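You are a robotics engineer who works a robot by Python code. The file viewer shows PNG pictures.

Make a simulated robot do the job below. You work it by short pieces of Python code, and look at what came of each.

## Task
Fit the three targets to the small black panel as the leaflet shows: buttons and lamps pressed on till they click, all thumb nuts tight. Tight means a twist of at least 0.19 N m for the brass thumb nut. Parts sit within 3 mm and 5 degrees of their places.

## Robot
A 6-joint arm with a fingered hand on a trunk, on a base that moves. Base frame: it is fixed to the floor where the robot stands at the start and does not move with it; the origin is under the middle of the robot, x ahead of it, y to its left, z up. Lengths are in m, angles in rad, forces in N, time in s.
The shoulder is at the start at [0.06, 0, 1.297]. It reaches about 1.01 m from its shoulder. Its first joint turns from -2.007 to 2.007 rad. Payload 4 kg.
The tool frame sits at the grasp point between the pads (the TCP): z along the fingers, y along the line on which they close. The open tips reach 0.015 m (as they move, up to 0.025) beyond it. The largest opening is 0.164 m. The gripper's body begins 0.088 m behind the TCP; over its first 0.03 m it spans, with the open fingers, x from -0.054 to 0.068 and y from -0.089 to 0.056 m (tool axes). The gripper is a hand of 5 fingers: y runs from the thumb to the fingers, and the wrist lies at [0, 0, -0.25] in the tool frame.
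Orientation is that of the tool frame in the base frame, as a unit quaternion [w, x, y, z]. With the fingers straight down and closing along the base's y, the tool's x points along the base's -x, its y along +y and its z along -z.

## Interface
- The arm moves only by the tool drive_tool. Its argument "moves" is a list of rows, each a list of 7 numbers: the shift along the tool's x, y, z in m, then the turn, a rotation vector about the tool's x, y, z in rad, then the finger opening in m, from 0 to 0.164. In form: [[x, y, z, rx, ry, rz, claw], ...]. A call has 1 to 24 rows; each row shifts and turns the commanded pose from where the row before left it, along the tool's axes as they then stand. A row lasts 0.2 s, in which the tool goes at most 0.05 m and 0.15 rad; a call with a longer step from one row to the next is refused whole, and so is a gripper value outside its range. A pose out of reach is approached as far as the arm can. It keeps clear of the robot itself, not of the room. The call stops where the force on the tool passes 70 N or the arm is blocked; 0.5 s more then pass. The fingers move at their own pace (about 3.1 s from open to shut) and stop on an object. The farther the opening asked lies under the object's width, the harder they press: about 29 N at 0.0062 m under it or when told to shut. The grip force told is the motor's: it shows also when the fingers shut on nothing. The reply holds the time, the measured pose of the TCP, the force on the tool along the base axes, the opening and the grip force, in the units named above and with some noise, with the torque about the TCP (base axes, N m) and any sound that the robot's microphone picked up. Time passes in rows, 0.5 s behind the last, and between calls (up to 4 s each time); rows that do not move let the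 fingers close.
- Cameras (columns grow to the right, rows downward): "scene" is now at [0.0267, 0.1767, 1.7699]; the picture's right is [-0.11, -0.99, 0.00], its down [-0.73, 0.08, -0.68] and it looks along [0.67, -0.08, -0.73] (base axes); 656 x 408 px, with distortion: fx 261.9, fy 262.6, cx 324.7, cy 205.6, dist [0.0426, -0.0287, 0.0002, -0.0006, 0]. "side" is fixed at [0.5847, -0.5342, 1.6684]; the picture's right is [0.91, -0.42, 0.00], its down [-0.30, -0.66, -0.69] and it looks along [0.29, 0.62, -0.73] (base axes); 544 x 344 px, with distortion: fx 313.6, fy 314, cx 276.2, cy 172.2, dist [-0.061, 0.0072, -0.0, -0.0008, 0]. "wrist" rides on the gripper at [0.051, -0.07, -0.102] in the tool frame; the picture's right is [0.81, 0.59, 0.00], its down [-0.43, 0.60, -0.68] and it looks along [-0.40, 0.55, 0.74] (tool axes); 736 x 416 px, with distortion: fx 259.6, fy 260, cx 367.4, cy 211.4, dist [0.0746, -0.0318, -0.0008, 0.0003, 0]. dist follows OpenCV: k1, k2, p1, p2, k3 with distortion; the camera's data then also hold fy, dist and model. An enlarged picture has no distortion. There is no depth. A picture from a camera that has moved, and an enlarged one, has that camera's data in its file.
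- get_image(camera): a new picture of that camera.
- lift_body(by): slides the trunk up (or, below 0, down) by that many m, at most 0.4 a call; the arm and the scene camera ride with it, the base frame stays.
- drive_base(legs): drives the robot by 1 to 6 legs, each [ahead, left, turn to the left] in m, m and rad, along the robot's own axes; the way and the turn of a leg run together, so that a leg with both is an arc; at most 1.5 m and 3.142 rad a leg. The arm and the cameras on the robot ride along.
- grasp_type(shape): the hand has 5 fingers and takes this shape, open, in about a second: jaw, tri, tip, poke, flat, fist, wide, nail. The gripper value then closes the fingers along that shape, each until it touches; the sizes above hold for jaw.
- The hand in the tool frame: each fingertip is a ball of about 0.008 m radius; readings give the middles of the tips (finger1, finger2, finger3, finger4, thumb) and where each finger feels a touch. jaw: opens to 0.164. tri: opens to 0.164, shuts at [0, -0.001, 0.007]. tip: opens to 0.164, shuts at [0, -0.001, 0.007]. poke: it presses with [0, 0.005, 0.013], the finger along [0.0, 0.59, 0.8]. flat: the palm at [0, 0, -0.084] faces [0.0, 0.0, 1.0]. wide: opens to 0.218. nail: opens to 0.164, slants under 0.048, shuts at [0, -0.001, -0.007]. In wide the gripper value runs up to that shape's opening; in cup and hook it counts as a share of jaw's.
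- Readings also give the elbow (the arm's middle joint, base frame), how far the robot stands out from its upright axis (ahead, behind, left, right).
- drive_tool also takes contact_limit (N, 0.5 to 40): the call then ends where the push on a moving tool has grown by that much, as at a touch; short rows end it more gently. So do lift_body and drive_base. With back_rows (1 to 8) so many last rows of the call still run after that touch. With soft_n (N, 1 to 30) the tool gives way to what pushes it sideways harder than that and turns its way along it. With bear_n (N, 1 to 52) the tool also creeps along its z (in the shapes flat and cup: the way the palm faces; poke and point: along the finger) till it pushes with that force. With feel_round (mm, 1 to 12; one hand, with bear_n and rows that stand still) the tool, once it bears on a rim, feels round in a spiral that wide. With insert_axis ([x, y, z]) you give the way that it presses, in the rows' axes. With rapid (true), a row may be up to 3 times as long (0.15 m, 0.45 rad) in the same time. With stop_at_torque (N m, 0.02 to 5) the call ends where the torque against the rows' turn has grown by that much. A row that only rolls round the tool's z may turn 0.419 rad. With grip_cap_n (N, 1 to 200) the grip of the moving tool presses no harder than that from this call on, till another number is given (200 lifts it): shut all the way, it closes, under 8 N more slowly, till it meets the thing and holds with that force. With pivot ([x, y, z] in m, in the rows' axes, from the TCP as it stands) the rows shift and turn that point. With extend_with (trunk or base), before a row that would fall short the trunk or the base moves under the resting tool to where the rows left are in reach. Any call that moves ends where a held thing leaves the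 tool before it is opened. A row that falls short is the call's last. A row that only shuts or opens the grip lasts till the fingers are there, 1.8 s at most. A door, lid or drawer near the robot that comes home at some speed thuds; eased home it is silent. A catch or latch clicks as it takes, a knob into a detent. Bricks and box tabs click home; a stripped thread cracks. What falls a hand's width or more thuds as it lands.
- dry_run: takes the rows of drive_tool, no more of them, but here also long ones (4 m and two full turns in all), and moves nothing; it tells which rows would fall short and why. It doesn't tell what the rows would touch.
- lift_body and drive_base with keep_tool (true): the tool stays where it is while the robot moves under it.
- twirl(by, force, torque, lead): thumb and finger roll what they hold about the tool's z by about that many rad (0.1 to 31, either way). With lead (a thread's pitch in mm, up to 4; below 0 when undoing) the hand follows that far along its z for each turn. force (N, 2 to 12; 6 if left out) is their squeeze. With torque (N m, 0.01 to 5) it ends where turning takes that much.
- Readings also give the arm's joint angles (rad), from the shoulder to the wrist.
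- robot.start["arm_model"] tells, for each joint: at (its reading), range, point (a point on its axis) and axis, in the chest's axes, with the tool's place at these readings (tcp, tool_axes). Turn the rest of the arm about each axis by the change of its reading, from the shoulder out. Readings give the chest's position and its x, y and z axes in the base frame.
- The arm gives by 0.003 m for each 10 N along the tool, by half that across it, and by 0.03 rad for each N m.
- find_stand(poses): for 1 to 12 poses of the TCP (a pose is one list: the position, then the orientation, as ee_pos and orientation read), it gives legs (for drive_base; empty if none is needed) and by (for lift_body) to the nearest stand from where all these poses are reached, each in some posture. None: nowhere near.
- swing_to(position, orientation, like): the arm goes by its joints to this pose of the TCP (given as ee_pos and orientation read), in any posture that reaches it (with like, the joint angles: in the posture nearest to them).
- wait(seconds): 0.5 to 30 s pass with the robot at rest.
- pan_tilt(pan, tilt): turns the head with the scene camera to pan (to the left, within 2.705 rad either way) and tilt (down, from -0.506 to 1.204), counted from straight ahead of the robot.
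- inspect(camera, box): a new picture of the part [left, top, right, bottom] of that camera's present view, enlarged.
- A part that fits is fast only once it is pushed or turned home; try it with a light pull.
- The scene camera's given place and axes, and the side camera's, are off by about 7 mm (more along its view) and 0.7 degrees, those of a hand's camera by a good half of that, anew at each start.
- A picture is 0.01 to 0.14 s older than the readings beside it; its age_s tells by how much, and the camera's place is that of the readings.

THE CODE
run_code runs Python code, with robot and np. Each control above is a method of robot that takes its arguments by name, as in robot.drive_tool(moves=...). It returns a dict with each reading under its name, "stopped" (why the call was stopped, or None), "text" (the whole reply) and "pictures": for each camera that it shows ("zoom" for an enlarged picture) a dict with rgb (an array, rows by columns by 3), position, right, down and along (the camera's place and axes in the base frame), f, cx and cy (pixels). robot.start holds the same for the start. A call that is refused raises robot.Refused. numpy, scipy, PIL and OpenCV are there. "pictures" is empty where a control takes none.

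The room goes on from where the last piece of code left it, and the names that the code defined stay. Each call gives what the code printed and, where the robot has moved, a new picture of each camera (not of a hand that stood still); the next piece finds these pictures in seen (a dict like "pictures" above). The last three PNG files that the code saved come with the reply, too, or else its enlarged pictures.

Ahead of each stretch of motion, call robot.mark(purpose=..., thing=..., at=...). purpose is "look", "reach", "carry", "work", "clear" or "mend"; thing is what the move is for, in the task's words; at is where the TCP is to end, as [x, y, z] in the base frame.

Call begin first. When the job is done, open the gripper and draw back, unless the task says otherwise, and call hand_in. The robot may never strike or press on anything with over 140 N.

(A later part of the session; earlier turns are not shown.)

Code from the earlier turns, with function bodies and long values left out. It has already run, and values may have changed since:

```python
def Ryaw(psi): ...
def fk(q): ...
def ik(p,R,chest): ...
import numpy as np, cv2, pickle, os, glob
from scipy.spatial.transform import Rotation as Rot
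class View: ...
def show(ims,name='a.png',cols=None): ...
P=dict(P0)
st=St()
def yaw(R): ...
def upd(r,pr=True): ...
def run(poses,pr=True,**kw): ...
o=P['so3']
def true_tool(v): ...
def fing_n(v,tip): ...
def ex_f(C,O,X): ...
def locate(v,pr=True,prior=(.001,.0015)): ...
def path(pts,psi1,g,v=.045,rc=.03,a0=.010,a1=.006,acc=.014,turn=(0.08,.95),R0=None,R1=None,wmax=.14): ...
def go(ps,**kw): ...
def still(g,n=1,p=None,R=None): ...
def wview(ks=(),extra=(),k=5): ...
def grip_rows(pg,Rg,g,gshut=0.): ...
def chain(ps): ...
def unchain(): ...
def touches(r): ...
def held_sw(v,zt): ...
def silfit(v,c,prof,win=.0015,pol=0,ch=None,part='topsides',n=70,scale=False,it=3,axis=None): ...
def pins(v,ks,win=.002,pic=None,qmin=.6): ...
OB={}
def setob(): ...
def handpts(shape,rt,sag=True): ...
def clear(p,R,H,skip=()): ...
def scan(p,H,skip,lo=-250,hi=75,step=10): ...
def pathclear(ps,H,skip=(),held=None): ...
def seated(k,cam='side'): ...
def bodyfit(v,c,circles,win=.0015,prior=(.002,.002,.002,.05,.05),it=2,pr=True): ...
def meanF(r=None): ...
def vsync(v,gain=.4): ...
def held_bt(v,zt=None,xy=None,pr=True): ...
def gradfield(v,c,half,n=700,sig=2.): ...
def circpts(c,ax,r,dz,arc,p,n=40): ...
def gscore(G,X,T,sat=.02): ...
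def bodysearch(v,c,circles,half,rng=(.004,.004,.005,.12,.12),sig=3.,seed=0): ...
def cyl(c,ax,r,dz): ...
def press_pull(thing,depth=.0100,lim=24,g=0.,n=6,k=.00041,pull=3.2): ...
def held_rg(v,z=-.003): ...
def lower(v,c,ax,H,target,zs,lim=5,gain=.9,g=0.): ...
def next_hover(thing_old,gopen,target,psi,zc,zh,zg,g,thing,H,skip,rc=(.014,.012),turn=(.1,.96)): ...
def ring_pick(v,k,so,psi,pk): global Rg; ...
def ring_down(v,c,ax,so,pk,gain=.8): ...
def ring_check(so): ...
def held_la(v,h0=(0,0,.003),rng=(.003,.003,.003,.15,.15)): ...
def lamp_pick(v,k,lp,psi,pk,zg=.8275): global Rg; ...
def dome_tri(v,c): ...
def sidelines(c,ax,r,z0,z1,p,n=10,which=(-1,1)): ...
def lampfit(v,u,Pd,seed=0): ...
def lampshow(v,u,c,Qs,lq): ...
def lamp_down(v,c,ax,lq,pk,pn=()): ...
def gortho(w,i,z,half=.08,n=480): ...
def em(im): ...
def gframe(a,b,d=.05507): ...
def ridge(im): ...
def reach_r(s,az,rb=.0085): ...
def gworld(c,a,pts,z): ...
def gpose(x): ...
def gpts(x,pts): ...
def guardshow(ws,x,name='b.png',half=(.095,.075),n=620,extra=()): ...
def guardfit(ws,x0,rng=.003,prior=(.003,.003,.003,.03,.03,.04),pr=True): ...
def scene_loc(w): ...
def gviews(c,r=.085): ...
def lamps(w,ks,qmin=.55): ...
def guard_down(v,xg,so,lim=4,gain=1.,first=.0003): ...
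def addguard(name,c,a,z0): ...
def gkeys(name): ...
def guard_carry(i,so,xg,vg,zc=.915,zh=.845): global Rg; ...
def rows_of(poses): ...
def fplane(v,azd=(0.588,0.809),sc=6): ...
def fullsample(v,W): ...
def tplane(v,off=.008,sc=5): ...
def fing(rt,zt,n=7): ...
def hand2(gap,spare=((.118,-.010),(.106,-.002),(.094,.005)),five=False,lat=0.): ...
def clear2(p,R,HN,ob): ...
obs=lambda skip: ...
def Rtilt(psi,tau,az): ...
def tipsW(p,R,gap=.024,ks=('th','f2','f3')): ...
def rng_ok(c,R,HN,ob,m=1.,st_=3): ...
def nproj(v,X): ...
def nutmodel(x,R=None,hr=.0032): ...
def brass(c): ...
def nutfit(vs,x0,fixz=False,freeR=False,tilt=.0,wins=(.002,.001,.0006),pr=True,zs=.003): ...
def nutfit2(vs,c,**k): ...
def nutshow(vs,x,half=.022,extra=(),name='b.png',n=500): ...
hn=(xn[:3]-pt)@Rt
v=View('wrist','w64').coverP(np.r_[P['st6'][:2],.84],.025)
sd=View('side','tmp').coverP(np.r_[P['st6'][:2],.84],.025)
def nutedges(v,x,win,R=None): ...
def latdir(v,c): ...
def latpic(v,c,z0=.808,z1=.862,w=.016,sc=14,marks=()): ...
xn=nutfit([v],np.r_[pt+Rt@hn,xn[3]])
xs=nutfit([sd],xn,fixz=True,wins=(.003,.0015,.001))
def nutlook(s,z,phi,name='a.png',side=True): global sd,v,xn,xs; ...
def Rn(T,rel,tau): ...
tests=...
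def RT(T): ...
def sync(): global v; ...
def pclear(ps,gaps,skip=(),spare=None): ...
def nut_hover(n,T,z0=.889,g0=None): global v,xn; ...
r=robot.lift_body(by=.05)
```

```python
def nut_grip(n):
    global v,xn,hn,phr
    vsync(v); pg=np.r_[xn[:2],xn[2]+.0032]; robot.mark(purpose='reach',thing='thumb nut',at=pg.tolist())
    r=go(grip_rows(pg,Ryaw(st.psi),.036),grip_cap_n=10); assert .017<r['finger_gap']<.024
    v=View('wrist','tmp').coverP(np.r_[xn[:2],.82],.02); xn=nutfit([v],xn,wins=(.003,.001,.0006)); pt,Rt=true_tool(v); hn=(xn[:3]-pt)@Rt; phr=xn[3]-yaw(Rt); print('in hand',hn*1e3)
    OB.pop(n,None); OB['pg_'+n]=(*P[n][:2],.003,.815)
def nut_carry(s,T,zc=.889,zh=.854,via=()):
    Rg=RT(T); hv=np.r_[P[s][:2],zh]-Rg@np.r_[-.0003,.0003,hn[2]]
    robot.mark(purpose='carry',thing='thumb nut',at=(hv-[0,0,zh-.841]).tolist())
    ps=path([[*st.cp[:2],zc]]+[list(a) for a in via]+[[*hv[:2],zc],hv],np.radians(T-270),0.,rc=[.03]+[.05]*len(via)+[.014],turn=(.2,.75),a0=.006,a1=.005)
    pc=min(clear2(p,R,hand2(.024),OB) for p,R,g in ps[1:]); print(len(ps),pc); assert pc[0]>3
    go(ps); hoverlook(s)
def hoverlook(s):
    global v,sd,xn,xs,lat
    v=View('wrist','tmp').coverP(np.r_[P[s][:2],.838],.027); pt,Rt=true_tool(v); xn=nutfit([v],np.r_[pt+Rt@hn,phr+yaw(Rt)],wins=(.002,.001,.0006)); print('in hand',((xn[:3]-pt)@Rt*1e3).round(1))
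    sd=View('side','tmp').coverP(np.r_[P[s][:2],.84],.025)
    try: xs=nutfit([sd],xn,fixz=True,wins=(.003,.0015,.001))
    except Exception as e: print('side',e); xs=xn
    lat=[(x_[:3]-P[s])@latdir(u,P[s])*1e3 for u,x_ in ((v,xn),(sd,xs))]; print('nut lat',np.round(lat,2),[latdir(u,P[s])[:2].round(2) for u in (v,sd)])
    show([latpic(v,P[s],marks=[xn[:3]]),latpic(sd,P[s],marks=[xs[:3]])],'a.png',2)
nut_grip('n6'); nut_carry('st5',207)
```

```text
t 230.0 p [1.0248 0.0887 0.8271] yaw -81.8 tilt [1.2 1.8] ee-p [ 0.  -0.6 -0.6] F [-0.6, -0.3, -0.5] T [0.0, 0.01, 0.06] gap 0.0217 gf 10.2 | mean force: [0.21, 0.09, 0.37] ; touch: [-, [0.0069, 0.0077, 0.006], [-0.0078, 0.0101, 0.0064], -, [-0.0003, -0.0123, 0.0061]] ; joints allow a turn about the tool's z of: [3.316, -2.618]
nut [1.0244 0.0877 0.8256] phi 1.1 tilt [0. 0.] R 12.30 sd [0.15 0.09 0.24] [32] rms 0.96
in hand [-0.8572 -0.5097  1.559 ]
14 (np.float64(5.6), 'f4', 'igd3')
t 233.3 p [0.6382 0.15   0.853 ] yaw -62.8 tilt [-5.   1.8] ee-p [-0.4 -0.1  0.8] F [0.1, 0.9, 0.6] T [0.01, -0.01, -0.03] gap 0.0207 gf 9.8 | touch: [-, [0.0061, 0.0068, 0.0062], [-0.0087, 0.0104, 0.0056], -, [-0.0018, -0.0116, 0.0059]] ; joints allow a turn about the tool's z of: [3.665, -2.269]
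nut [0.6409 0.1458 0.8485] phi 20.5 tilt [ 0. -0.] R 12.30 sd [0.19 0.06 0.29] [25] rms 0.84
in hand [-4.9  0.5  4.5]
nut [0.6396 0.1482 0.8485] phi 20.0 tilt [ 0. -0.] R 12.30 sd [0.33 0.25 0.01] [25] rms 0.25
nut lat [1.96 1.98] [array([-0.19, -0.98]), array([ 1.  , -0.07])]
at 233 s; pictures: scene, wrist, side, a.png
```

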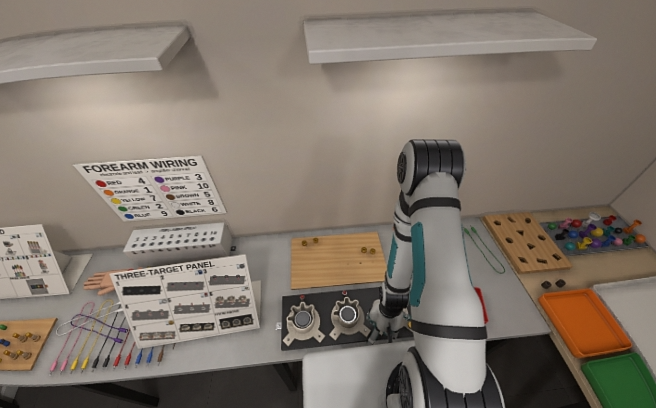

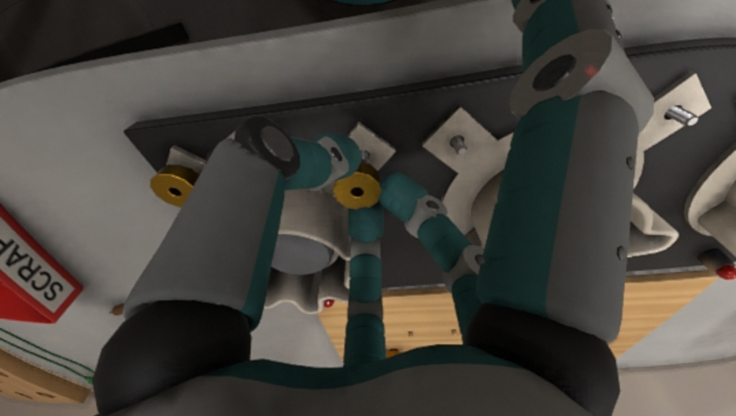

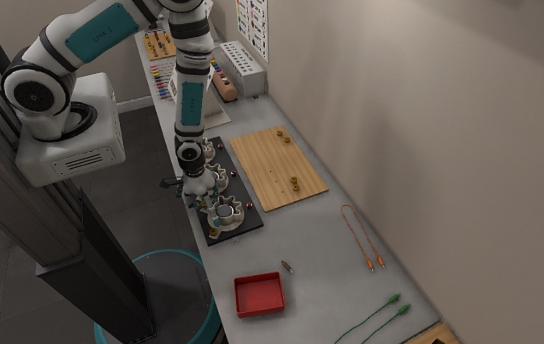

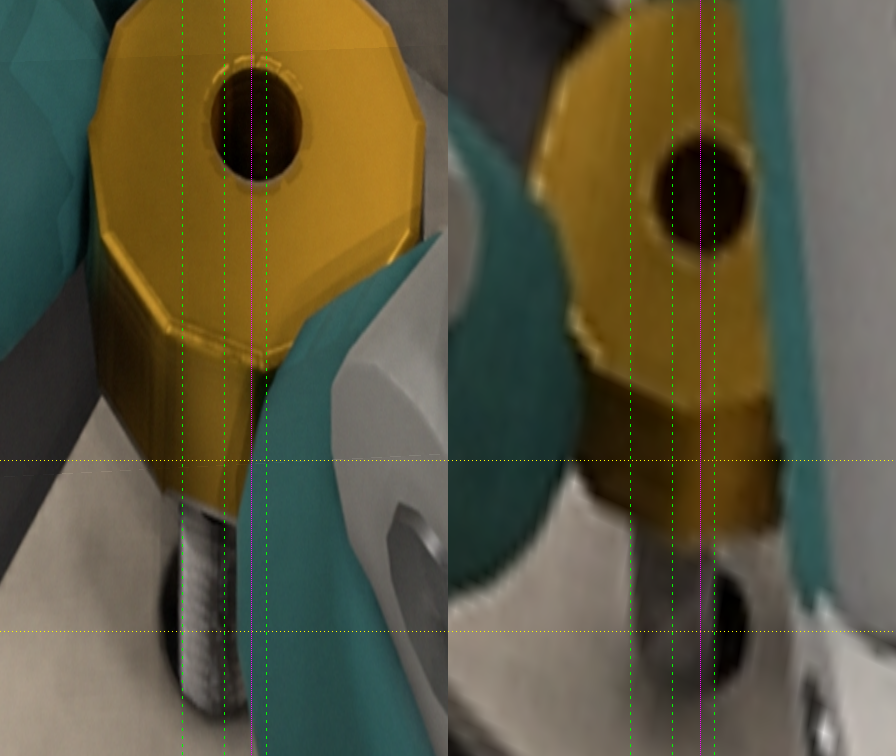

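```python
x1_=nutfit([v],xn,tilt=.2,wins=(.002,.001,.0006)); x1_=nutfit([v],x1_,tilt=.2,wins=(.001,.0006))
x2_=nutfit([v,sd],x1_,tilt=.2,wins=(.002,.001,.0007))
pt,Rt=true_tool(v); print((x1_[:3]-pt)@Rt*1e3, st.r['fingertips'])
nutshow([v,sd],x1_,half=.026,n=700)
```

```text
nut [0.6393 0.1456 0.8508] phi 20.0 tilt [2.9 1.9] R 12.30 sd [0.16 0.12 0.26] [29] rms 0.40
nut [0.6393 0.1456 0.8509] phi 20.1 tilt [2.9 2.1] R 12.30 sd [0.17 0.12 0.26] [29] rms 0.42
nut [0.6393 0.1456 0.851 ] phi 19.8 tilt [2.8 2.6] R 12.30 sd [0.14 0.12 0.17] [27, 20] rms 0.39
[-4.4518 -1.0211  2.1734] [[0.0895, -0.0288, 0.0058], [0.0089, 0.0119, 0.0058], [-0.0103, 0.0152, 0.0059], [-0.096, -0.0313, 0.0031], [0.0004, -0.0179, 0.0058]]
at 233 s; pictures: b.png
```

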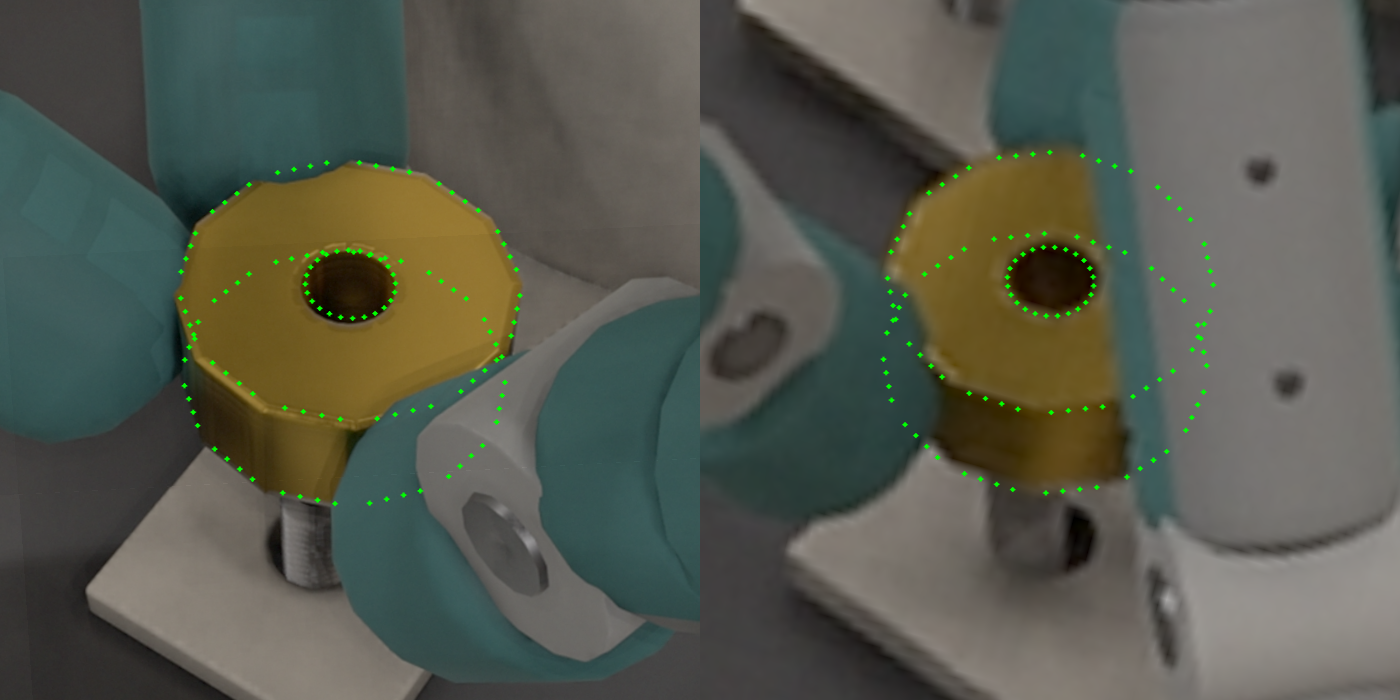

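```python
def nut_down(s,xn,off,gain=.9,ktilt=.8):
    """off: nut bottom minus stud (xy, m)"""
    global zrel
    vsync(v); Q=Rot.from_rotvec([xn[4],xn[5],0]).as_matrix(); b=xn[:3]+Q@[0,0,-.0154]; Qi=Rot.from_rotvec(-ktilt*np.array([xn[4],xn[5],0])).as_matrix()
    Rg=Qi@st.cR; p0=b+Qi@(st.cp-b)-np.r_[off,0]*gain; ob=obs([s]); H=hand2(.027)
    pc=b+Qi@(st.cp-b)+np.r_[P[s][:2]-b[:2],0]
    for zrel in np.arange(.837,.8416,.0005):
        c=clear2(pc-[0,0,xn[2]-zrel],Rg,H,ob)
        if c[0]>=1.5: break
    drop=xn[2]-zrel; print('release with top at',zrel,c,'shift',(p0-st.cp)*1e3)
    zs=list(np.arange(.002,drop-.001,.003))+[drop]
    return go([(p0-[0,0,z],Rg,0.) for z in zs],contact_limit=3.5)
def solve_lat(s,lw,ls):
    A=np.array([latdir(v,P[s])[:2],latdir(sd,P[s])[:2]]); return np.linalg.solve(A,np.array([lw,ls])*1e-3)
xn=x2_; robot.mark(purpose='carry',thing='thumb nut',at=(st.p-[0,0,.012]).tolist())
r=nut_down('st5',xn,solve_lat('st5',1.97,1.05))
nutlook('st5',st.p[2]-.002,0)
```

```text
release with top at 0.837 (np.float64(1.8), 'f4', 'igd3') shift [-1.4247  2.6291 -0.1783]
t 234.6 p [0.6355 0.1536 0.8402] yaw -62.7 tilt [ 33.2 -35.6] ee-p [ 0.7 -0.5  0.1] F [-0.1, 0.0, -0.7] T [0.02, 0.03, 0.04] gap 0.0211 gf 10.2 | touch: [-, [0.0055, 0.0069, 0.006], [-0.0099, 0.0094, 0.0063], -, [-0.0015, -0.0124, 0.0061]] ; joints allow a turn about the tool's z of: [3.665, -2.269]
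nut [0.6368 0.1489 0.8381] phi 16.9 tilt [0. 0.] R 12.30 sd [0.19 0.06 0.23] [29] rms 0.70
in hand [-4.7 -0.9  2.3]
nut [0.6378 0.1483 0.8381] phi 19.1 tilt [0. 0.] R 12.30 sd [0.35 0.27 0.01] [19] rms 0.25
lat [('wrist', np.float64(-0.23)), ('side', np.float64(0.17))]
at 235 s; pictures: scene, wrist, side, a.png
```

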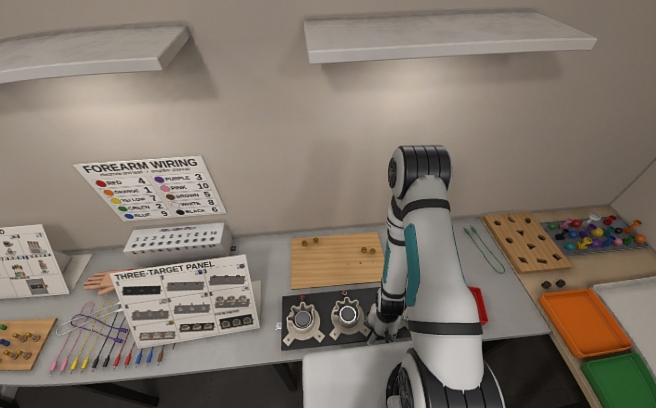

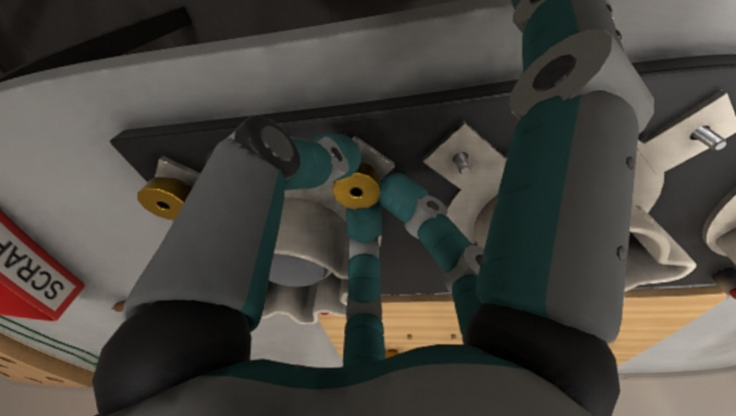

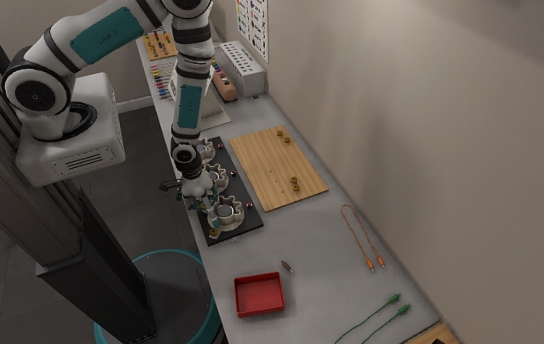

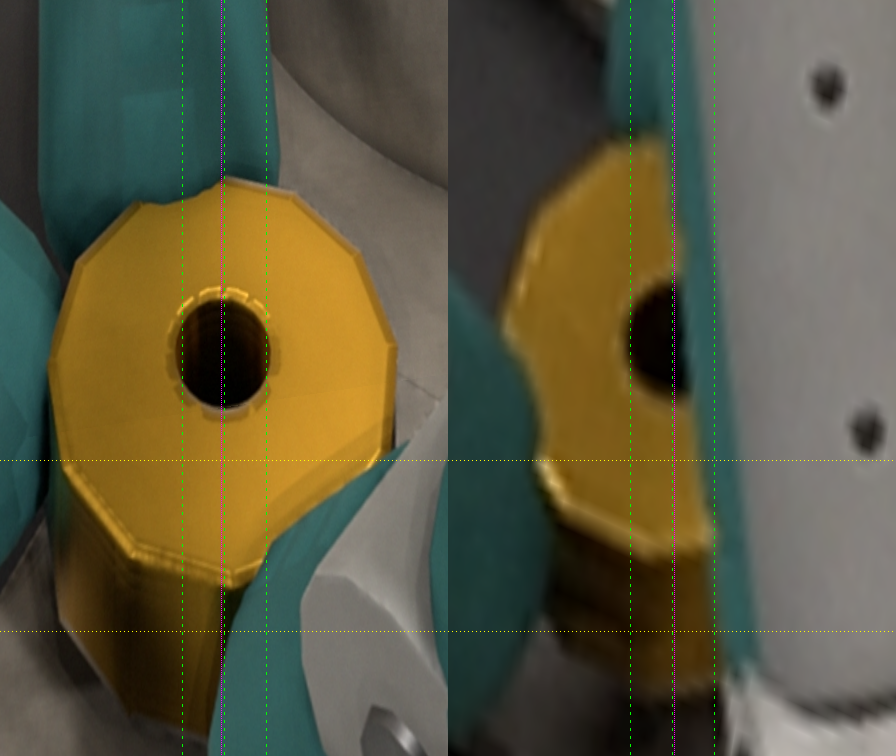

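```python
def nut_release(s,g=.030):
    vsync(v); print('release clearance',clear2(st.p,st.R,hand2(g),obs([s])))
    robot.mark(purpose='clear',thing='thumb nut',at=(st.cp+[0,0,.04]).tolist())
    run([(st.cp,st.cR,g)]); OB['in_'+s]=(*P[s][:2],.0123,.836)
def nut_hover(n,T,z0=.887,g0=.030):
    global v,xn
    hv=np.r_[P[n][:2],.847]; robot.mark(purpose='reach',thing='thumb nut',at=[*hv[:2],.828])
    ps=path([[*st.cp[:2],z0],[*hv[:2],.882],hv],np.radians(T-270),lambda u:g0 if u<.1 else .036,rc=[.016,.014],turn=(.14,.95),R1=RT(T)); cl=[clear2(p,R,hand2(g),OB) for p,R,g in ps]; print(len(ps),cl[0],min(cl[1:])); assert min(cl[1:])[0]>3
    go(ps); v=View('wrist','tmp').coverP(np.r_[P[n][:2],.82],.02); xn=nutfit2([v],np.r_[P[n][:2],.8244],wins=(.004,.0015,.0007)); print('tcp',true_tool(v)[0].round(4)); nutshow([v],xn)
def nut_side(s,z=.836,name='c.png'):
    u=View('side','tmp').coverP(np.r_[P[s][:2],z-.008],.025); x=nutfit2([u],np.r_[P[s][:2],z],fixz=True,wins=(.003,.0015,.001))
    pos=u.pose()[0]; d=x[:3]-pos; t=((P[s][:2]-pos[:2])@d[:2])/(d[:2]@d[:2]); h=pos[2]+t*d[2]; print(s,'top z from side %.4f'%h,'lat %.2f'%((x[:3]-P[s])@latdir(u,P[s])*1e3),'phi %.1f'%(np.degrees(x[3])%30)); return u,x,h
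nut_release('st5',.031); nut_hover('n4',150)
ux=[nut_side(s) for s in ('st6','st5')]; show([u.aim(x[:3]-[0,0,.008],(.03,.03),500,marks=nutmodel(x)[0][::2],gain=1.5) for u,x,h in ux],'c.png',2)
```

```text
release clearance (np.float64(2.2), 'f4', 'igd3')
t 236.1 p [0.6352 0.154  0.84  ] yaw -62.7 tilt [ 34.2 -36.1] ee-p [ 0.7 -0.4  0.2] F [-3.5, 1.1, -0.3] T [-0.02, -0.04, 0.03] gap 0.032 gf 0.1 | mean force: [-0.91, 0.33, -0.14] ; touch: [-, -, [-0.0314, 0.042, -0.0157], -, -] ; joints allow a turn about the tool's z of: [3.665, -2.269]
12 (np.float64(3.5), 'f4', 'igd3') (np.float64(11.8), 'f4', 'igd3')
t 238.4 p [0.729  0.1391 0.8889] yaw -77.4 tilt [ 28.6 -34.2] ee-p [-0.5  0.1 -1.3] F [-0.4, -0.1, 0.4] T [-0.01, 0.01, 0.01] gap 0.0351 gf 0.1 | out of reach, approached as far as the arm can: row 5 (row 5: the arm can't take that pose from this posture; short by 0.028 m and 0.07 rad) ; joints allow a turn about the tool's z of: [5.061, -1.92]
nut [0.9627 0.1005 0.8235] phi 3.9 tilt [0. 0.] R 12.30 sd [1.28 0.33 0.67] [32] rms 0.49
tcp [0.729  0.1391 0.8889]
nut [0.636  0.0378 0.836 ] phi 33.4 tilt [-0. -0.] R 12.30 sd [0.16 0.16 0.01] [42] rms 0.26
st6 top z from side 0.8350 lat -0.05 phi 3.4
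nut [0.6376 0.148  0.836 ] phi -8.1 tilt [-0.  0.] R 12.30 sd [0.16 0.17 0.01] [47] rms 0.26
st5 top z from side 0.8354 lat 0.06 phi 21.9
at 238 s; pictures: scene, wrist, side, b.png, c.png
```

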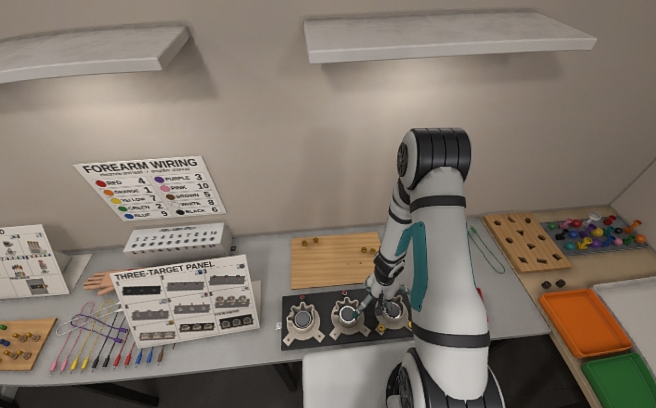

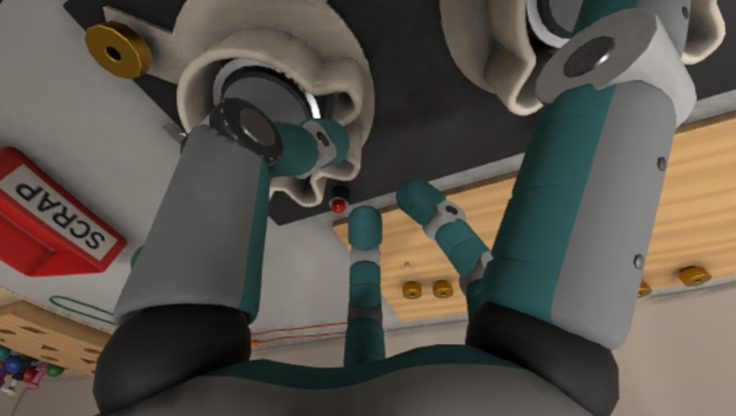

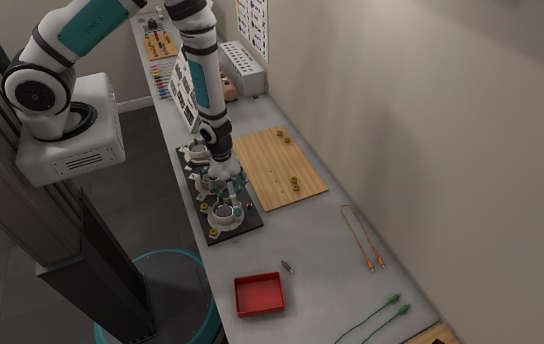

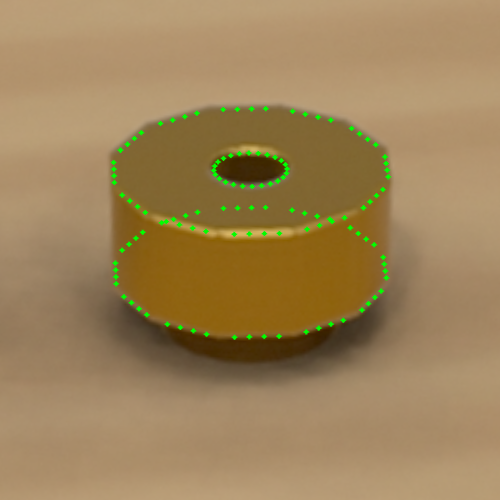

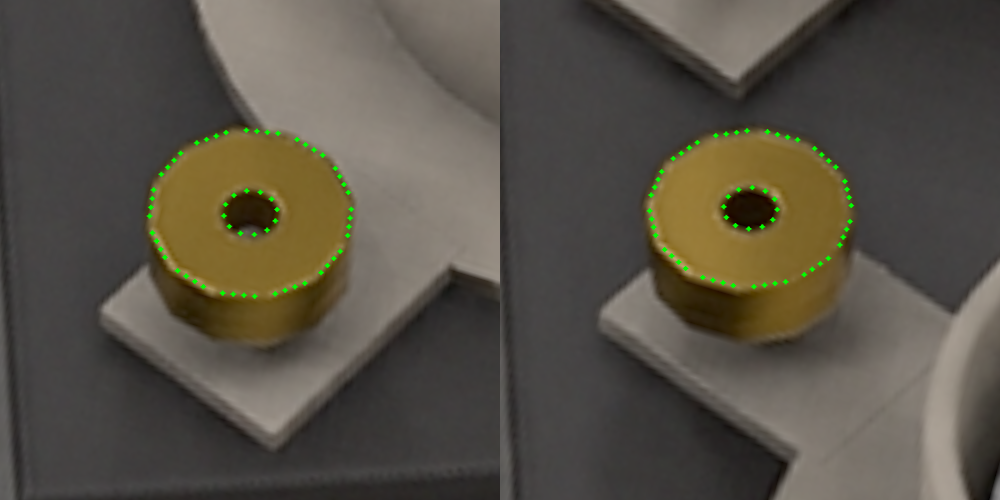

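```python
print(st.r['text']); d=robot.dry_run(moves=[[0,0,0,0,0,0,.036]]); print(d['text'])
print([(st.p+st.R@np.array(t)).round(3).tolist() for t in st.r['fingertips']])
```

```text
clock: 238.4
ee_pos: [0.7285, 0.1392, 0.8876]
orientation: [0.021, 0.626, 0.78, -0.005]
force: [-0.4, -0.1, 0.4]
torque: [-0.01, 0.01, 0.01]
finger_gap: 0.0351
grasp_force: 0.1
shape: tip
fingertips: [[0.1117, -0.0357, -0.0095], [0.0155, 0.0211, 0.0061], [-0.0157, 0.0211, 0.0068], [-0.113, -0.0372, -0.0112], [0.0001, -0.0265, 0.0068]]
joint angles: [0.124, 0.876, 0.0, 2.253, 0.948, -0.035, -1.293]
elbow: [0.6754, 0.1507, 1.5411]
out of reach, approached as far as the arm can: row 5 (row 5: the arm can't take that pose from this posture; short by 0.028 m and 0.07 rad)
joints allow a turn about the tool's z of: [5.061, -1.92]
trunk travel left (down, up): [-0.875, 0.115]
robot x, y, heading: [0.3217, 0.192, -0.003]
stands out: [0.471, 0.325, 0.308, 0.321]
chest position: [0.3244, 0.1917, 1.3459]
chest axes: [[1.0, -0.0044, -0.0015], [0.0044, 1.0, -0.0006], [0.0015, 0.0006, 1.0]]
head pan, tilt: [-0.112, 0.824]
every row is in reach
fingertips at the last pose, as now bent (base frame): [[0.668, 0.24, 0.892], [0.745, 0.157, 0.881], [0.752, 0.128, 0.881], [0.716, 0.02, 0.902], [0.702, 0.132, 0.88]]
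[[0.67, 0.241, 0.893], [0.746, 0.159, 0.883], [0.753, 0.128, 0.883], [0.717, 0.021, 0.904], [0.703, 0.133, 0.882]]
at 238 s; pictures: scene, wrist, side
```

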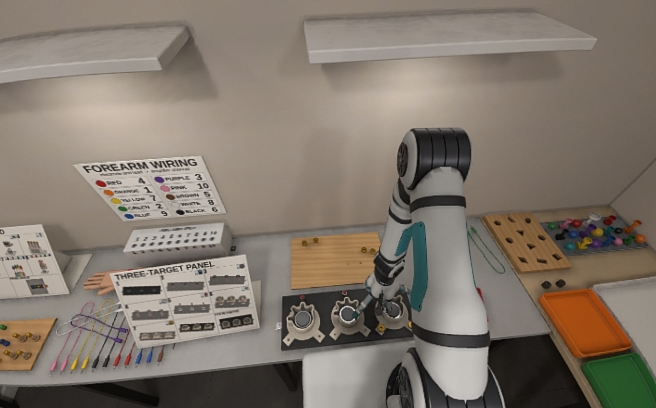

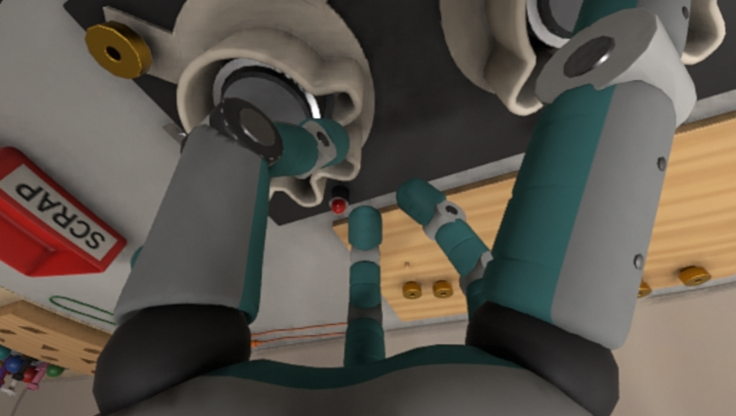

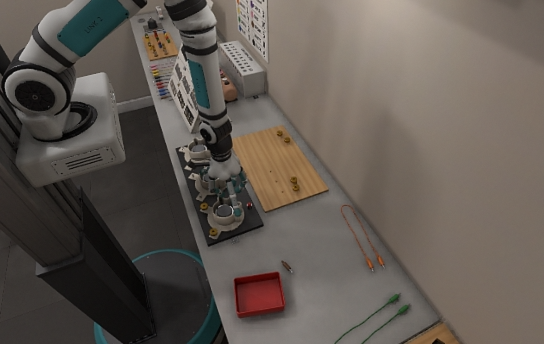

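```python
import re,ast
def dry_tips(rows):
    t=robot.dry_run(moves=rows)['text']; return np.array(ast.literal_eval(re.search(r'base frame\): (\[\[.*?\]\])',t).group(1))),t
def cmd_pose(L=1.5):
    g=st.g; t0,_=dry_tips([[0,0,0,0,0,0,g]]); ax=[]
    for i in (0,1):
        row=[0.]*6+[g]; row[i]=L; t1,txt=dry_tips([row]); ax.append((t1-t0).mean(0)/L)
    print(txt[:200]); R=np.c_[ax[0],ax[1],np.cross(*ax)]; U,_,Vt=np.linalg.svd(R); R=U@Vt
    return (t0-np.array(st.r['fingertips'])@R.T).mean(0),R,np.linalg.norm(ax,axis=1)
p_,R_,nr=cmd_pose(); print(p_,nr,R_.round(4),st.R.round(4),Rot.from_matrix(R_@st.R.T).as_rotvec()*1e3)
```

```text
would fall short: row 1 (row 1: the arm can't take that pose from this posture; short by 1.495 m and 0.0 rad; no clear posture reaches the last pose from here; with extend_with the robot looks for a p
[0.7277 0.1381 0.8872] [1.0002 1.0001] [[-0.2157  0.9761  0.0286]
 [ 0.9757  0.2165 -0.0322]
 [-0.0376  0.0209 -0.9991]] [[-0.2164  0.9759  0.0286]
 [ 0.9755  0.2174 -0.0342]
 [-0.0395  0.0205 -0.999 ]] [ 2.0045 -0.0208 -0.8068]
at 238 s; pictures: scene, wrist, side
```

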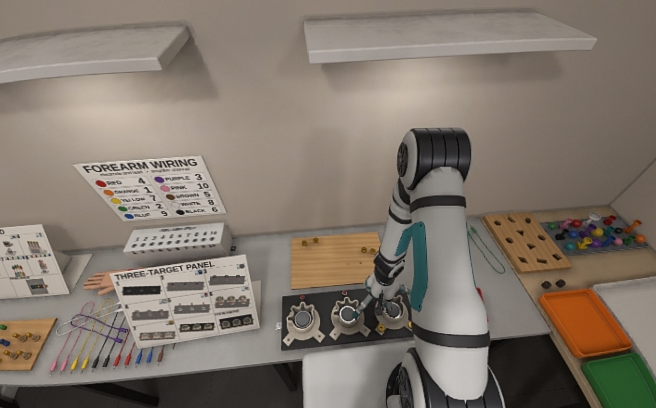

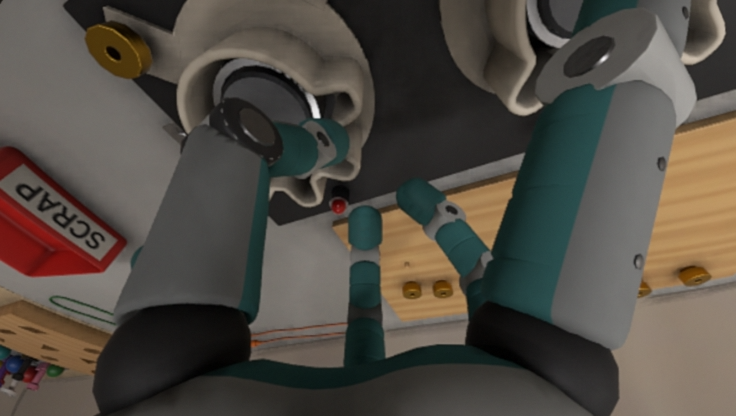

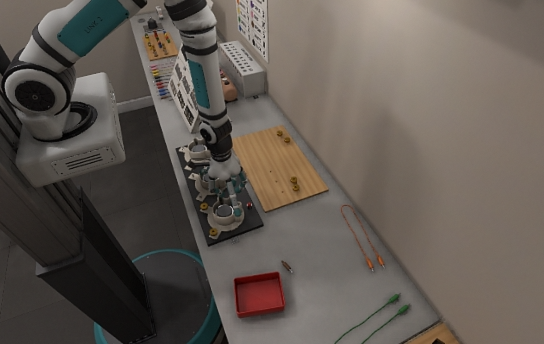

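```python
def csync():
    import io,contextlib
    with contextlib.redirect_stdout(io.StringIO()): p_,R_,nr=cmd_pose()
    st.cp,st.cR=p_,R_; y=yaw(R_); 
    try: st.psi=y+2*np.pi*np.round((st.psi-y)/(2*np.pi))
    except Exception as e: print('psi',e)
    return p_
def dry_ok(ps):
    t=robot.dry_run(moves=rows_of(ps))['text']; ok=t.startswith('every row'); 
    if not ok: print(t[:400])
    return ok
csync(); print(np.degrees(st.psi),np.degrees(yaw(st.cR)))
hv=np.r_[P['n4'][:2],.847]; T=150
first=(st.cp+[.008,-.001,0],Ryaw(yaw(st.cR)-.03),.036)
sv_=(st.cp.copy(),st.cR.copy(),st.psi); st.cp,st.cR=first[0],first[1]; st.psi=yaw(first[1])
ps=[first]+path([[*hv[:2],.882],hv],np.radians(T-270),.036,rc=[.014],turn=(0,.9),a0=.02)
st.cp,st.cR,st.psi=sv_
print(len(ps),[np.round(p[0],3).tolist() for p in ps],[round(np.degrees(yaw(p[1]))) for p in ps],min(clear2(p,R,hand2(g),OB) for p,R,g in ps),dry_ok(ps))
```

```text
-77.49172755934194 -77.49172755934194
would fall short: row 1, 2, 3, 4, 5, 6, 8 (row 1: the arm can't take that pose from this posture; short by 0.007 m and 0.052 rad; another posture of the arm reaches the last pose; with extend_with the robot looks for a place from which the rows are in reach)
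fingertips at the last pose, as now bent (base frame): [[0.984, 0.216, 0.857], [0.985, 0.103, 0.841], [0.97, 0.077, 0.84], [0.871, 0.022, 0.8
10 [[0.736, 0.137, 0.887], [0.755, 0.134, 0.887], [0.789, 0.129, 0.886], [0.824, 0.123, 0.885], [0.858, 0.117, 0.884], [0.893, 0.112, 0.884], [0.928, 0.106, 0.883], [0.958, 0.101, 0.873], [0.959, 0.101, 0.853], [0.959, 0.101, 0.847]] [-79, -84, -89, -95, -100, -105, -110, -115, -120, -120] (np.float64(13.3), 'f2', 'n4') False
at 238 s; pictures: scene, wrist, side
```

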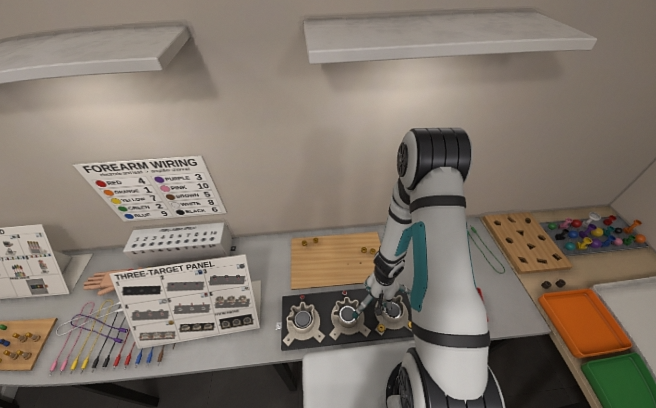

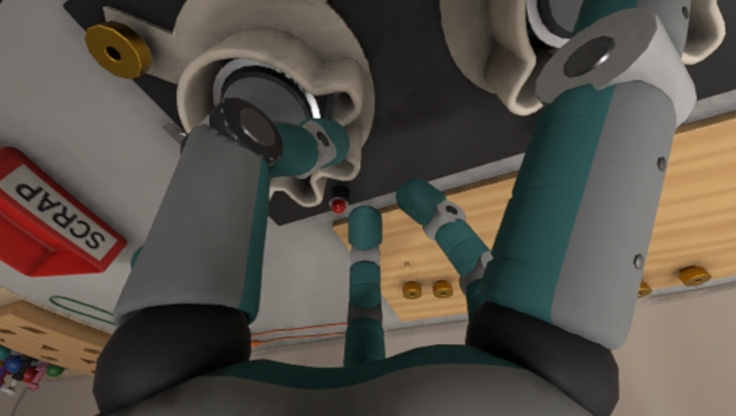

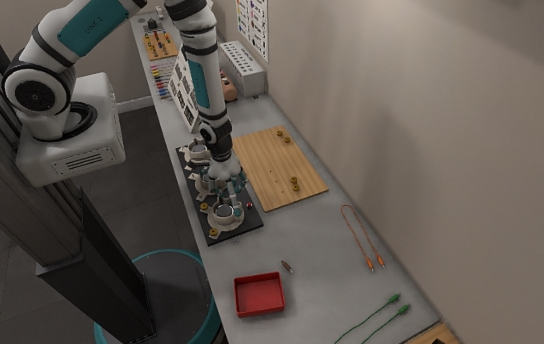

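```python
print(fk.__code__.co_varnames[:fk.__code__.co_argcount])
ch=np.array([.3216,.192,1.347]); q0=np.array(st.r['joint angles']); o=fk(q0,ch); print([np.round(a,4) for a in o][:2],st.cp)
q1=ik(np.r_[P['n4'][:2],.88],RT(150),ch)[0]; print(q0,q1)
```

```text
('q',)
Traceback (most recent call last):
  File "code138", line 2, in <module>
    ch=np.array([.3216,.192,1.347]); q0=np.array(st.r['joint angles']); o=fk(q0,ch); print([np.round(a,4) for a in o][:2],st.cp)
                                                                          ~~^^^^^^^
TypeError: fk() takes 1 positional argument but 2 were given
at 238 s; pictures: none, as the robot has not moved
```

```python
ch=np.array([.3216,.192,1.347]); q0=np.array(st.r['joint angles']); o=fk(q0); print([np.round(a,4) for a in o][:2],st.cp-ch)
q1=ik(np.r_[P['n4'][:2],.88],RT(150),ch)[0]; print(q0,q1)
def jpose(q):
    o=fk(q); return o[0]+ch,o[1]
pA,RA=jpose(q0); dP=st.cp-pA; dR=st.cR@RA.T; print(dP,Rot.from_matrix(dR).as_rotvec())
def jrows(q0,q1,us,e=1.,zfix=None):
    out=[]
    for u in us:
        q=q0+(q1-q0)*u; w=min(1,u*e); q[4]=q0[4]+(q1[4]-q0[4])*w; q[6]=(q0[4]+q0[6])+((q1[4]+q1[6])-(q0[4]+q0[6]))*u-q[4]
        p,R=jpose(q); p=p+dP*(1-u); R=Rot.from_rotvec(Rot.from_matrix(dR).as_rotvec()*(1-u)).as_matrix()@R; out.append((p,R,.036))
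    return out
for e in (1.,2.):
    ps=jrows(q0,q1,[.06,.17,.30,.44,.58,.72,.86,.97],e)+[(np.r_[P['n4'][:2],z],RT(150),.036) for z in (.868,.852,.847)]
    print([np.round(p[0],3).tolist() for p in ps],[np.round(np.degrees(p[1][:2,2]),1).tolist() for p in ps],min(clear2(p,R,hand2(g),OB) for p,R,g in ps),np.abs(np.array(rows_of(ps))[:,3:6]).max(),dry_ok(ps))
```

```text
[array([ 0.4037, -0.0504, -0.4568]), array([[-0.2185,  0.9753,  0.0306],
       [ 0.9751,  0.2195, -0.0319],
       [-0.0378,  0.0228, -0.999 ]])] [ 0.4061 -0.0539 -0.4598]
[ 0.124  0.876  0.     2.253  0.948 -0.035 -1.293] [ 0.1556  1.1626  0.      1.4214 -0.0011  0.5588  0.3691]
[ 0.0024 -0.0035 -0.003 ] [-0.0002  0.0019 -0.003 ]
[[0.748, 0.142, 0.884], [0.782, 0.149, 0.879], [0.818, 0.153, 0.876], [0.852, 0.153, 0.874], [0.883, 0.148, 0.873], [0.91, 0.138, 0.874], [0.936, 0.122, 0.876], [0.954, 0.106, 0.879], [0.959, 0.101, 0.868], [0.959, 0.101, 0.852], [0.959, 0.101, 0.847]] [[2.5, -0.3], [3.7, 2.2], [4.2, 4.5], [4.1, 6.0], [3.4, 6.4], [2.3, 5.5], [1.1, 3.3], [0.2, 0.8], [0.0, 0.0], [0.0, 0.0], [0.0, 0.0]] (np.float64(11.1), 'f1', 'igd2') 0.10983538628449373 True
[[0.748, 0.142, 0.884], [0.78, 0.147, 0.879], [0.812, 0.145, 0.875], [0.842, 0.132, 0.872], [0.873, 0.12, 0.871], [0.904, 0.113, 0.872], [0.932, 0.107, 0.875], [0.954, 0.102, 0.879], [0.959, 0.101, 0.868], [0.959, 0.101, 0.852], [0.959, 0.101, 0.847]] [[2.5, -0.3], [3.2, 1.8], [2.8, 2.7], [1.8, 1.2], [1.1, -0.2], [0.7, -0.1], [0.4, -0.1], [0.1, -0.0], [0.0, 0.0], [0.0, 0.0], [0.0, 0.0]] (np.float64(11.1), 'f1', 'igd2') 0.10681174677197558 True
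at 238 s; pictures: scene, wrist, side
```

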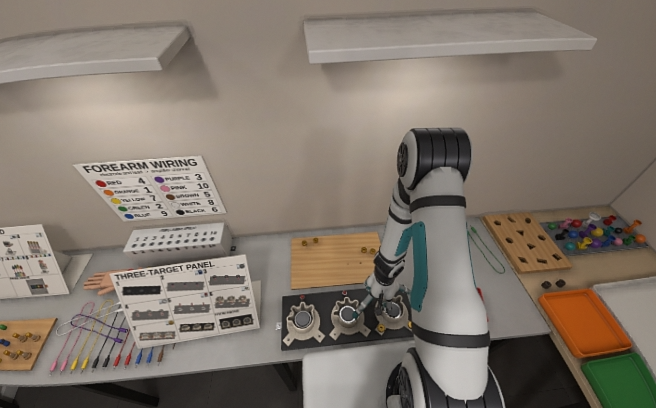

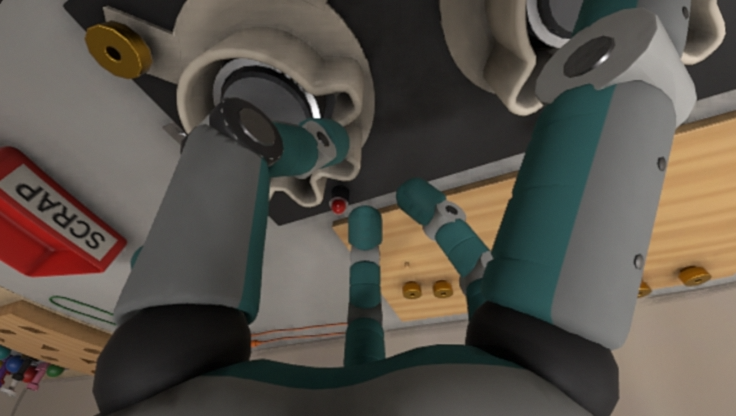

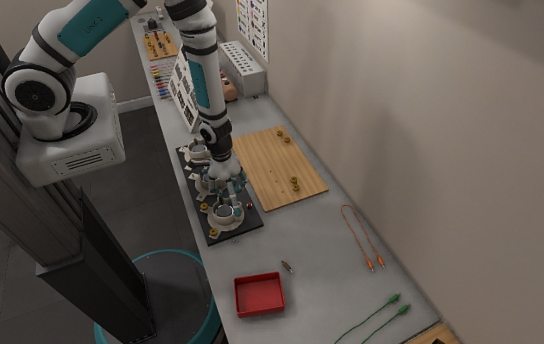

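```python
ps=jrows(q0,q1,[.06,.17,.30,.44,.58,.72,.86,.97],2.)
ps2=[(np.r_[p[:2],max(p[2],.883)],R,g) for p,R,g in ps[:-1]]+[ps[-1]]+[(np.r_[P['n4'][:2],z],RT(150),.036) for z in (.866,.852,.847)]
if not dry_ok(ps2): ps2=ps+ps2[-3:]; print('plain')
robot.mark(purpose='reach',thing='thumb nut',at=[*P['n4'][:2],.828])
r=go(ps2); st.psi=np.radians(150-270)
v=View('wrist','tmp').coverP(np.r_[P['n4'][:2],.82],.02); xn=nutfit2([v],np.r_[P['n4'][:2],.8244],wins=(.004,.0015,.0007)); print('tcp',true_tool(v)[0].round(4),st.r['joint angles']); nutshow([v],xn)
```

```text
t 241.2 p [0.9607 0.1011 0.8464] yaw -119.9 tilt [-2.3 -4.8] ee-p [-1.6 -0.4  0.9] F [-0.3, 0.1, 0.1] T [0.0, 0.03, 0.01] gap 0.0354 gf 0.1 | joints allow a turn about the tool's z of: [2.618, -3.316]
nut [0.9594 0.1013 0.8246] phi 3.9 tilt [0. 0.] R 12.30 sd [0.05 0.1  0.16] [43] rms 0.57
tcp [0.9607 0.1011 0.8464] [0.147, 1.227, 0.0, 1.388, -0.009, 0.527, 0.377]
at 241 s; pictures: scene, wrist, side, b.png
```

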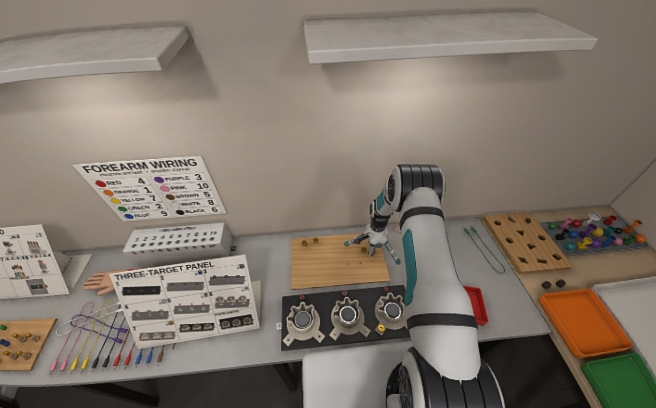

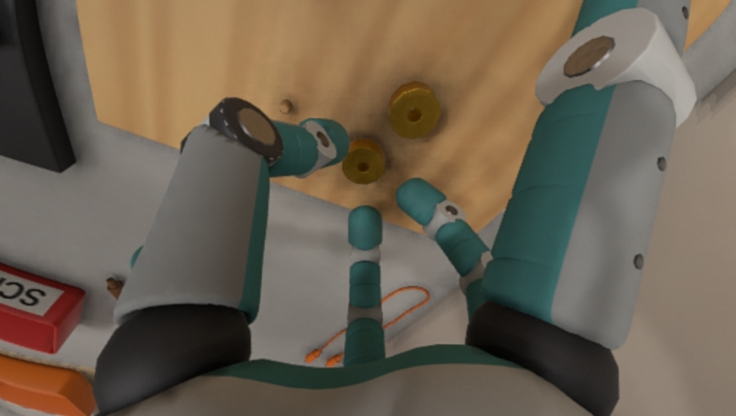

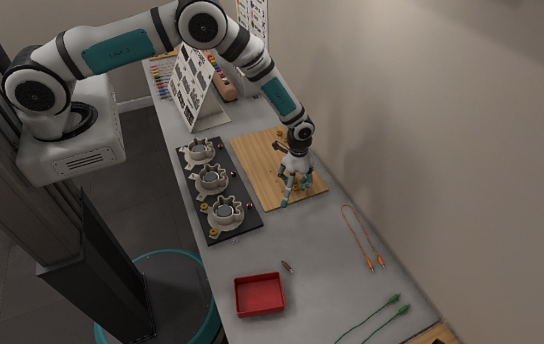

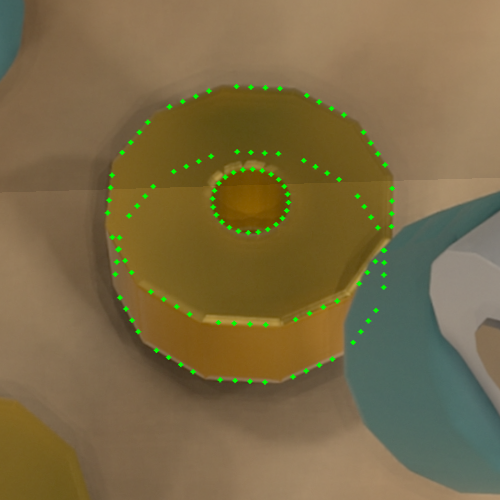

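```python
def sync2(v):
    csync(); st.cp=true_tool(v)[0].copy()
def nut_grip(n,Tlim):
    global v,xn,hn,phr
    sync2(v); T0=np.degrees(st.psi)+270; ph=np.degrees(xn[3])+15; Ts=[t for t in ph+30*np.arange(-2,14) if Tlim[0]<=t<=Tlim[1]]; T=min(Ts,key=lambda t:abs(t-T0)) if Ts else T0
    pg=np.r_[xn[:2],xn[2]+.0032]; robot.mark(purpose='reach',thing='thumb nut',at=pg.tolist()); Rg=RT(T); d=Rot.from_matrix(Rg@st.cR.T).as_rotvec()
    ps=[(st.cp+(pg-st.cp)*np.array([min(1,1.5*u)]*2+[u]),Rot.from_rotvec(d*w).as_matrix()@st.cR,.036) for u,w in ((.35,.45),(.72,.9),(.93,1),(1,1),(1,1))]+[(pg,Rg,0.)]
    pc=min(clear2(p,R,hand2(.036),{k:x for k,x in OB.items() if k!=n}) for p,R,g in ps); print('T',T,pc); assert pc[0]>3
    r=go(ps,grip_cap_n=10); st.psi=np.radians(T-270); assert .017<r['finger_gap']<.025
    v=View('wrist','tmp').coverP(np.r_[xn[:2],.82],.02); xn=nutfit([v],xn,wins=(.003,.001,.0006)); pt,Rt=true_tool(v); hn=(xn[:3]-pt)@Rt; phr=xn[3]-yaw(Rt); print('in hand',hn*1e3)
    OB.pop(n,None); OB['pg_'+n]=(*P[n][:2],.003,.815)
def nut_carry(s,T,zc=.889,zh=.854,via=()):
    Rg=RT(T); hv=np.r_[P[s][:2],zh]-Rg@np.r_[-.0003,.0003,hn[2]]
    robot.mark(purpose='carry',thing='thumb nut',at=(hv-[0,0,zh-.839]).tolist())
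    ps=path([[*st.cp[:2],zc]]+[list(a) for a in via]+[[*hv[:2],zc],hv],np.radians(T-270),0.,rc=[.03]+[.05]*len(via)+[.014],turn=(.2,.75),a0=.006,a1=.005)
    pc=min(clear2(p,R,hand2(.024),OB) for p,R,g in ps[1:]); print(len(ps),pc); assert pc[0]>3 and dry_ok(ps)
    go(ps); hoverlook(s)
def hoverlook(s):
    global v,sd,xn,xs,lat,xb
    v=View('wrist','tmp').coverP(np.r_[P[s][:2],.838],.027); pt,Rt=true_tool(v); xn=np.r_[pt+Rt@hn,phr+yaw(Rt),0,0]
    xn=nutfit([v],xn,wins=(.004,.002,.001),pr=False); xn=nutfit([v],xn,tilt=.1,wins=(.001,.0006),pr=False); xn=nutfit([v],xn,tilt=.1,wins=(.001,.0006)); print('in hand',((xn[:3]-pt)@Rt*1e3).round(1))
    sd=View('side','tmp').coverP(np.r_[P[s][:2],.84],.025)
    try: xs=nutfit([sd],xn,fixz=True,wins=(.003,.0015,.001))
    except Exception as e: print('side',e); xs=xn
    db=Rot.from_rotvec([xn[4],xn[5],0]).as_matrix()@[0,0,-.0154]
    lat=[(x_[:3]+db-P[s])@latdir(u,P[s])*1e3 for u,x_ in ((v,xn),(sd,xs))]; print('nut bottom lat',np.round(lat,2),[latdir(u,P[s])[:2].round(2) for u in (v,sd)],'by wrist alone',((xn[:3]+db-P[s])[:2]*1e3).round(1))
    show([latpic(v,P[s],marks=[xn[:3]+db]),latpic(sd,P[s],marks=[xs[:3]+db])],'a.png',2)
nut_grip('n4',(133,170)); nut_carry('st4',153)
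```

```text
T 138.8529066730635 (np.float64(16.3), 'th', 'n3')
t 243.3 p [0.9589 0.1014 0.828 ] yaw -131.2 tilt [0.2 0.5] ee-p [-0.9 -1.4  0.5] F [0.8, -0.6, -0.6] T [0.01, -0.01, -0.01] gap 0.0181 gf 10.1 | mean force: [0.19, -0.38, 0.31] ; touch: [-, [0.0088, 0.0095, 0.0061], [-0.0074, 0.0098, 0.0085], -, [0.0006, -0.0129, 0.0076]] ; joints allow a turn about the tool's z of: [2.443, -3.491]
nut [0.959  0.1023 0.8244] phi 2.4 tilt [0. 0.] R 12.30 sd [0.05 0.14 0.22] [35] rms 0.68
in hand [ 0.7448 -0.5674  3.5909]
13 (np.float64(8.2), 'f1', 'igd2')
t 246.9 p [0.6385 0.2047 0.8587] yaw -116.8 tilt [-4.1  1.5] ee-p [-0.4 -1.2  0.7] F [-0.4, 0.4, -0.3] T [0.0, -0.01, -0.02] gap 0.0183 gf 10.1 | touch: [-, [0.0096, 0.0098, 0.0059], [-0.007, 0.0078, 0.0072], -, [0.0023, -0.0121, 0.0067]] ; joints allow a turn about the tool's z of: [2.443, -3.491]
nut [0.6387 0.206  0.8554] phi 13.9 tilt [3.  0.7] R 12.30 sd [0.07 0.15 0.29] [31] rms 0.64
in hand [ 1.2 -0.4  3.3]
nut [0.6397 0.2044 0.8554] phi 14.6 tilt [3.  0.7] R 12.30 sd [0.31 0.26 0.01] [27] rms 0.24
nut bottom lat [-1.59  0.99] [array([-0.9 , -0.43]), array([ 1.  , -0.07])] by wrist alone [0.2 3.3]
at 247 s; pictures: scene, wrist, side, a.png
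```

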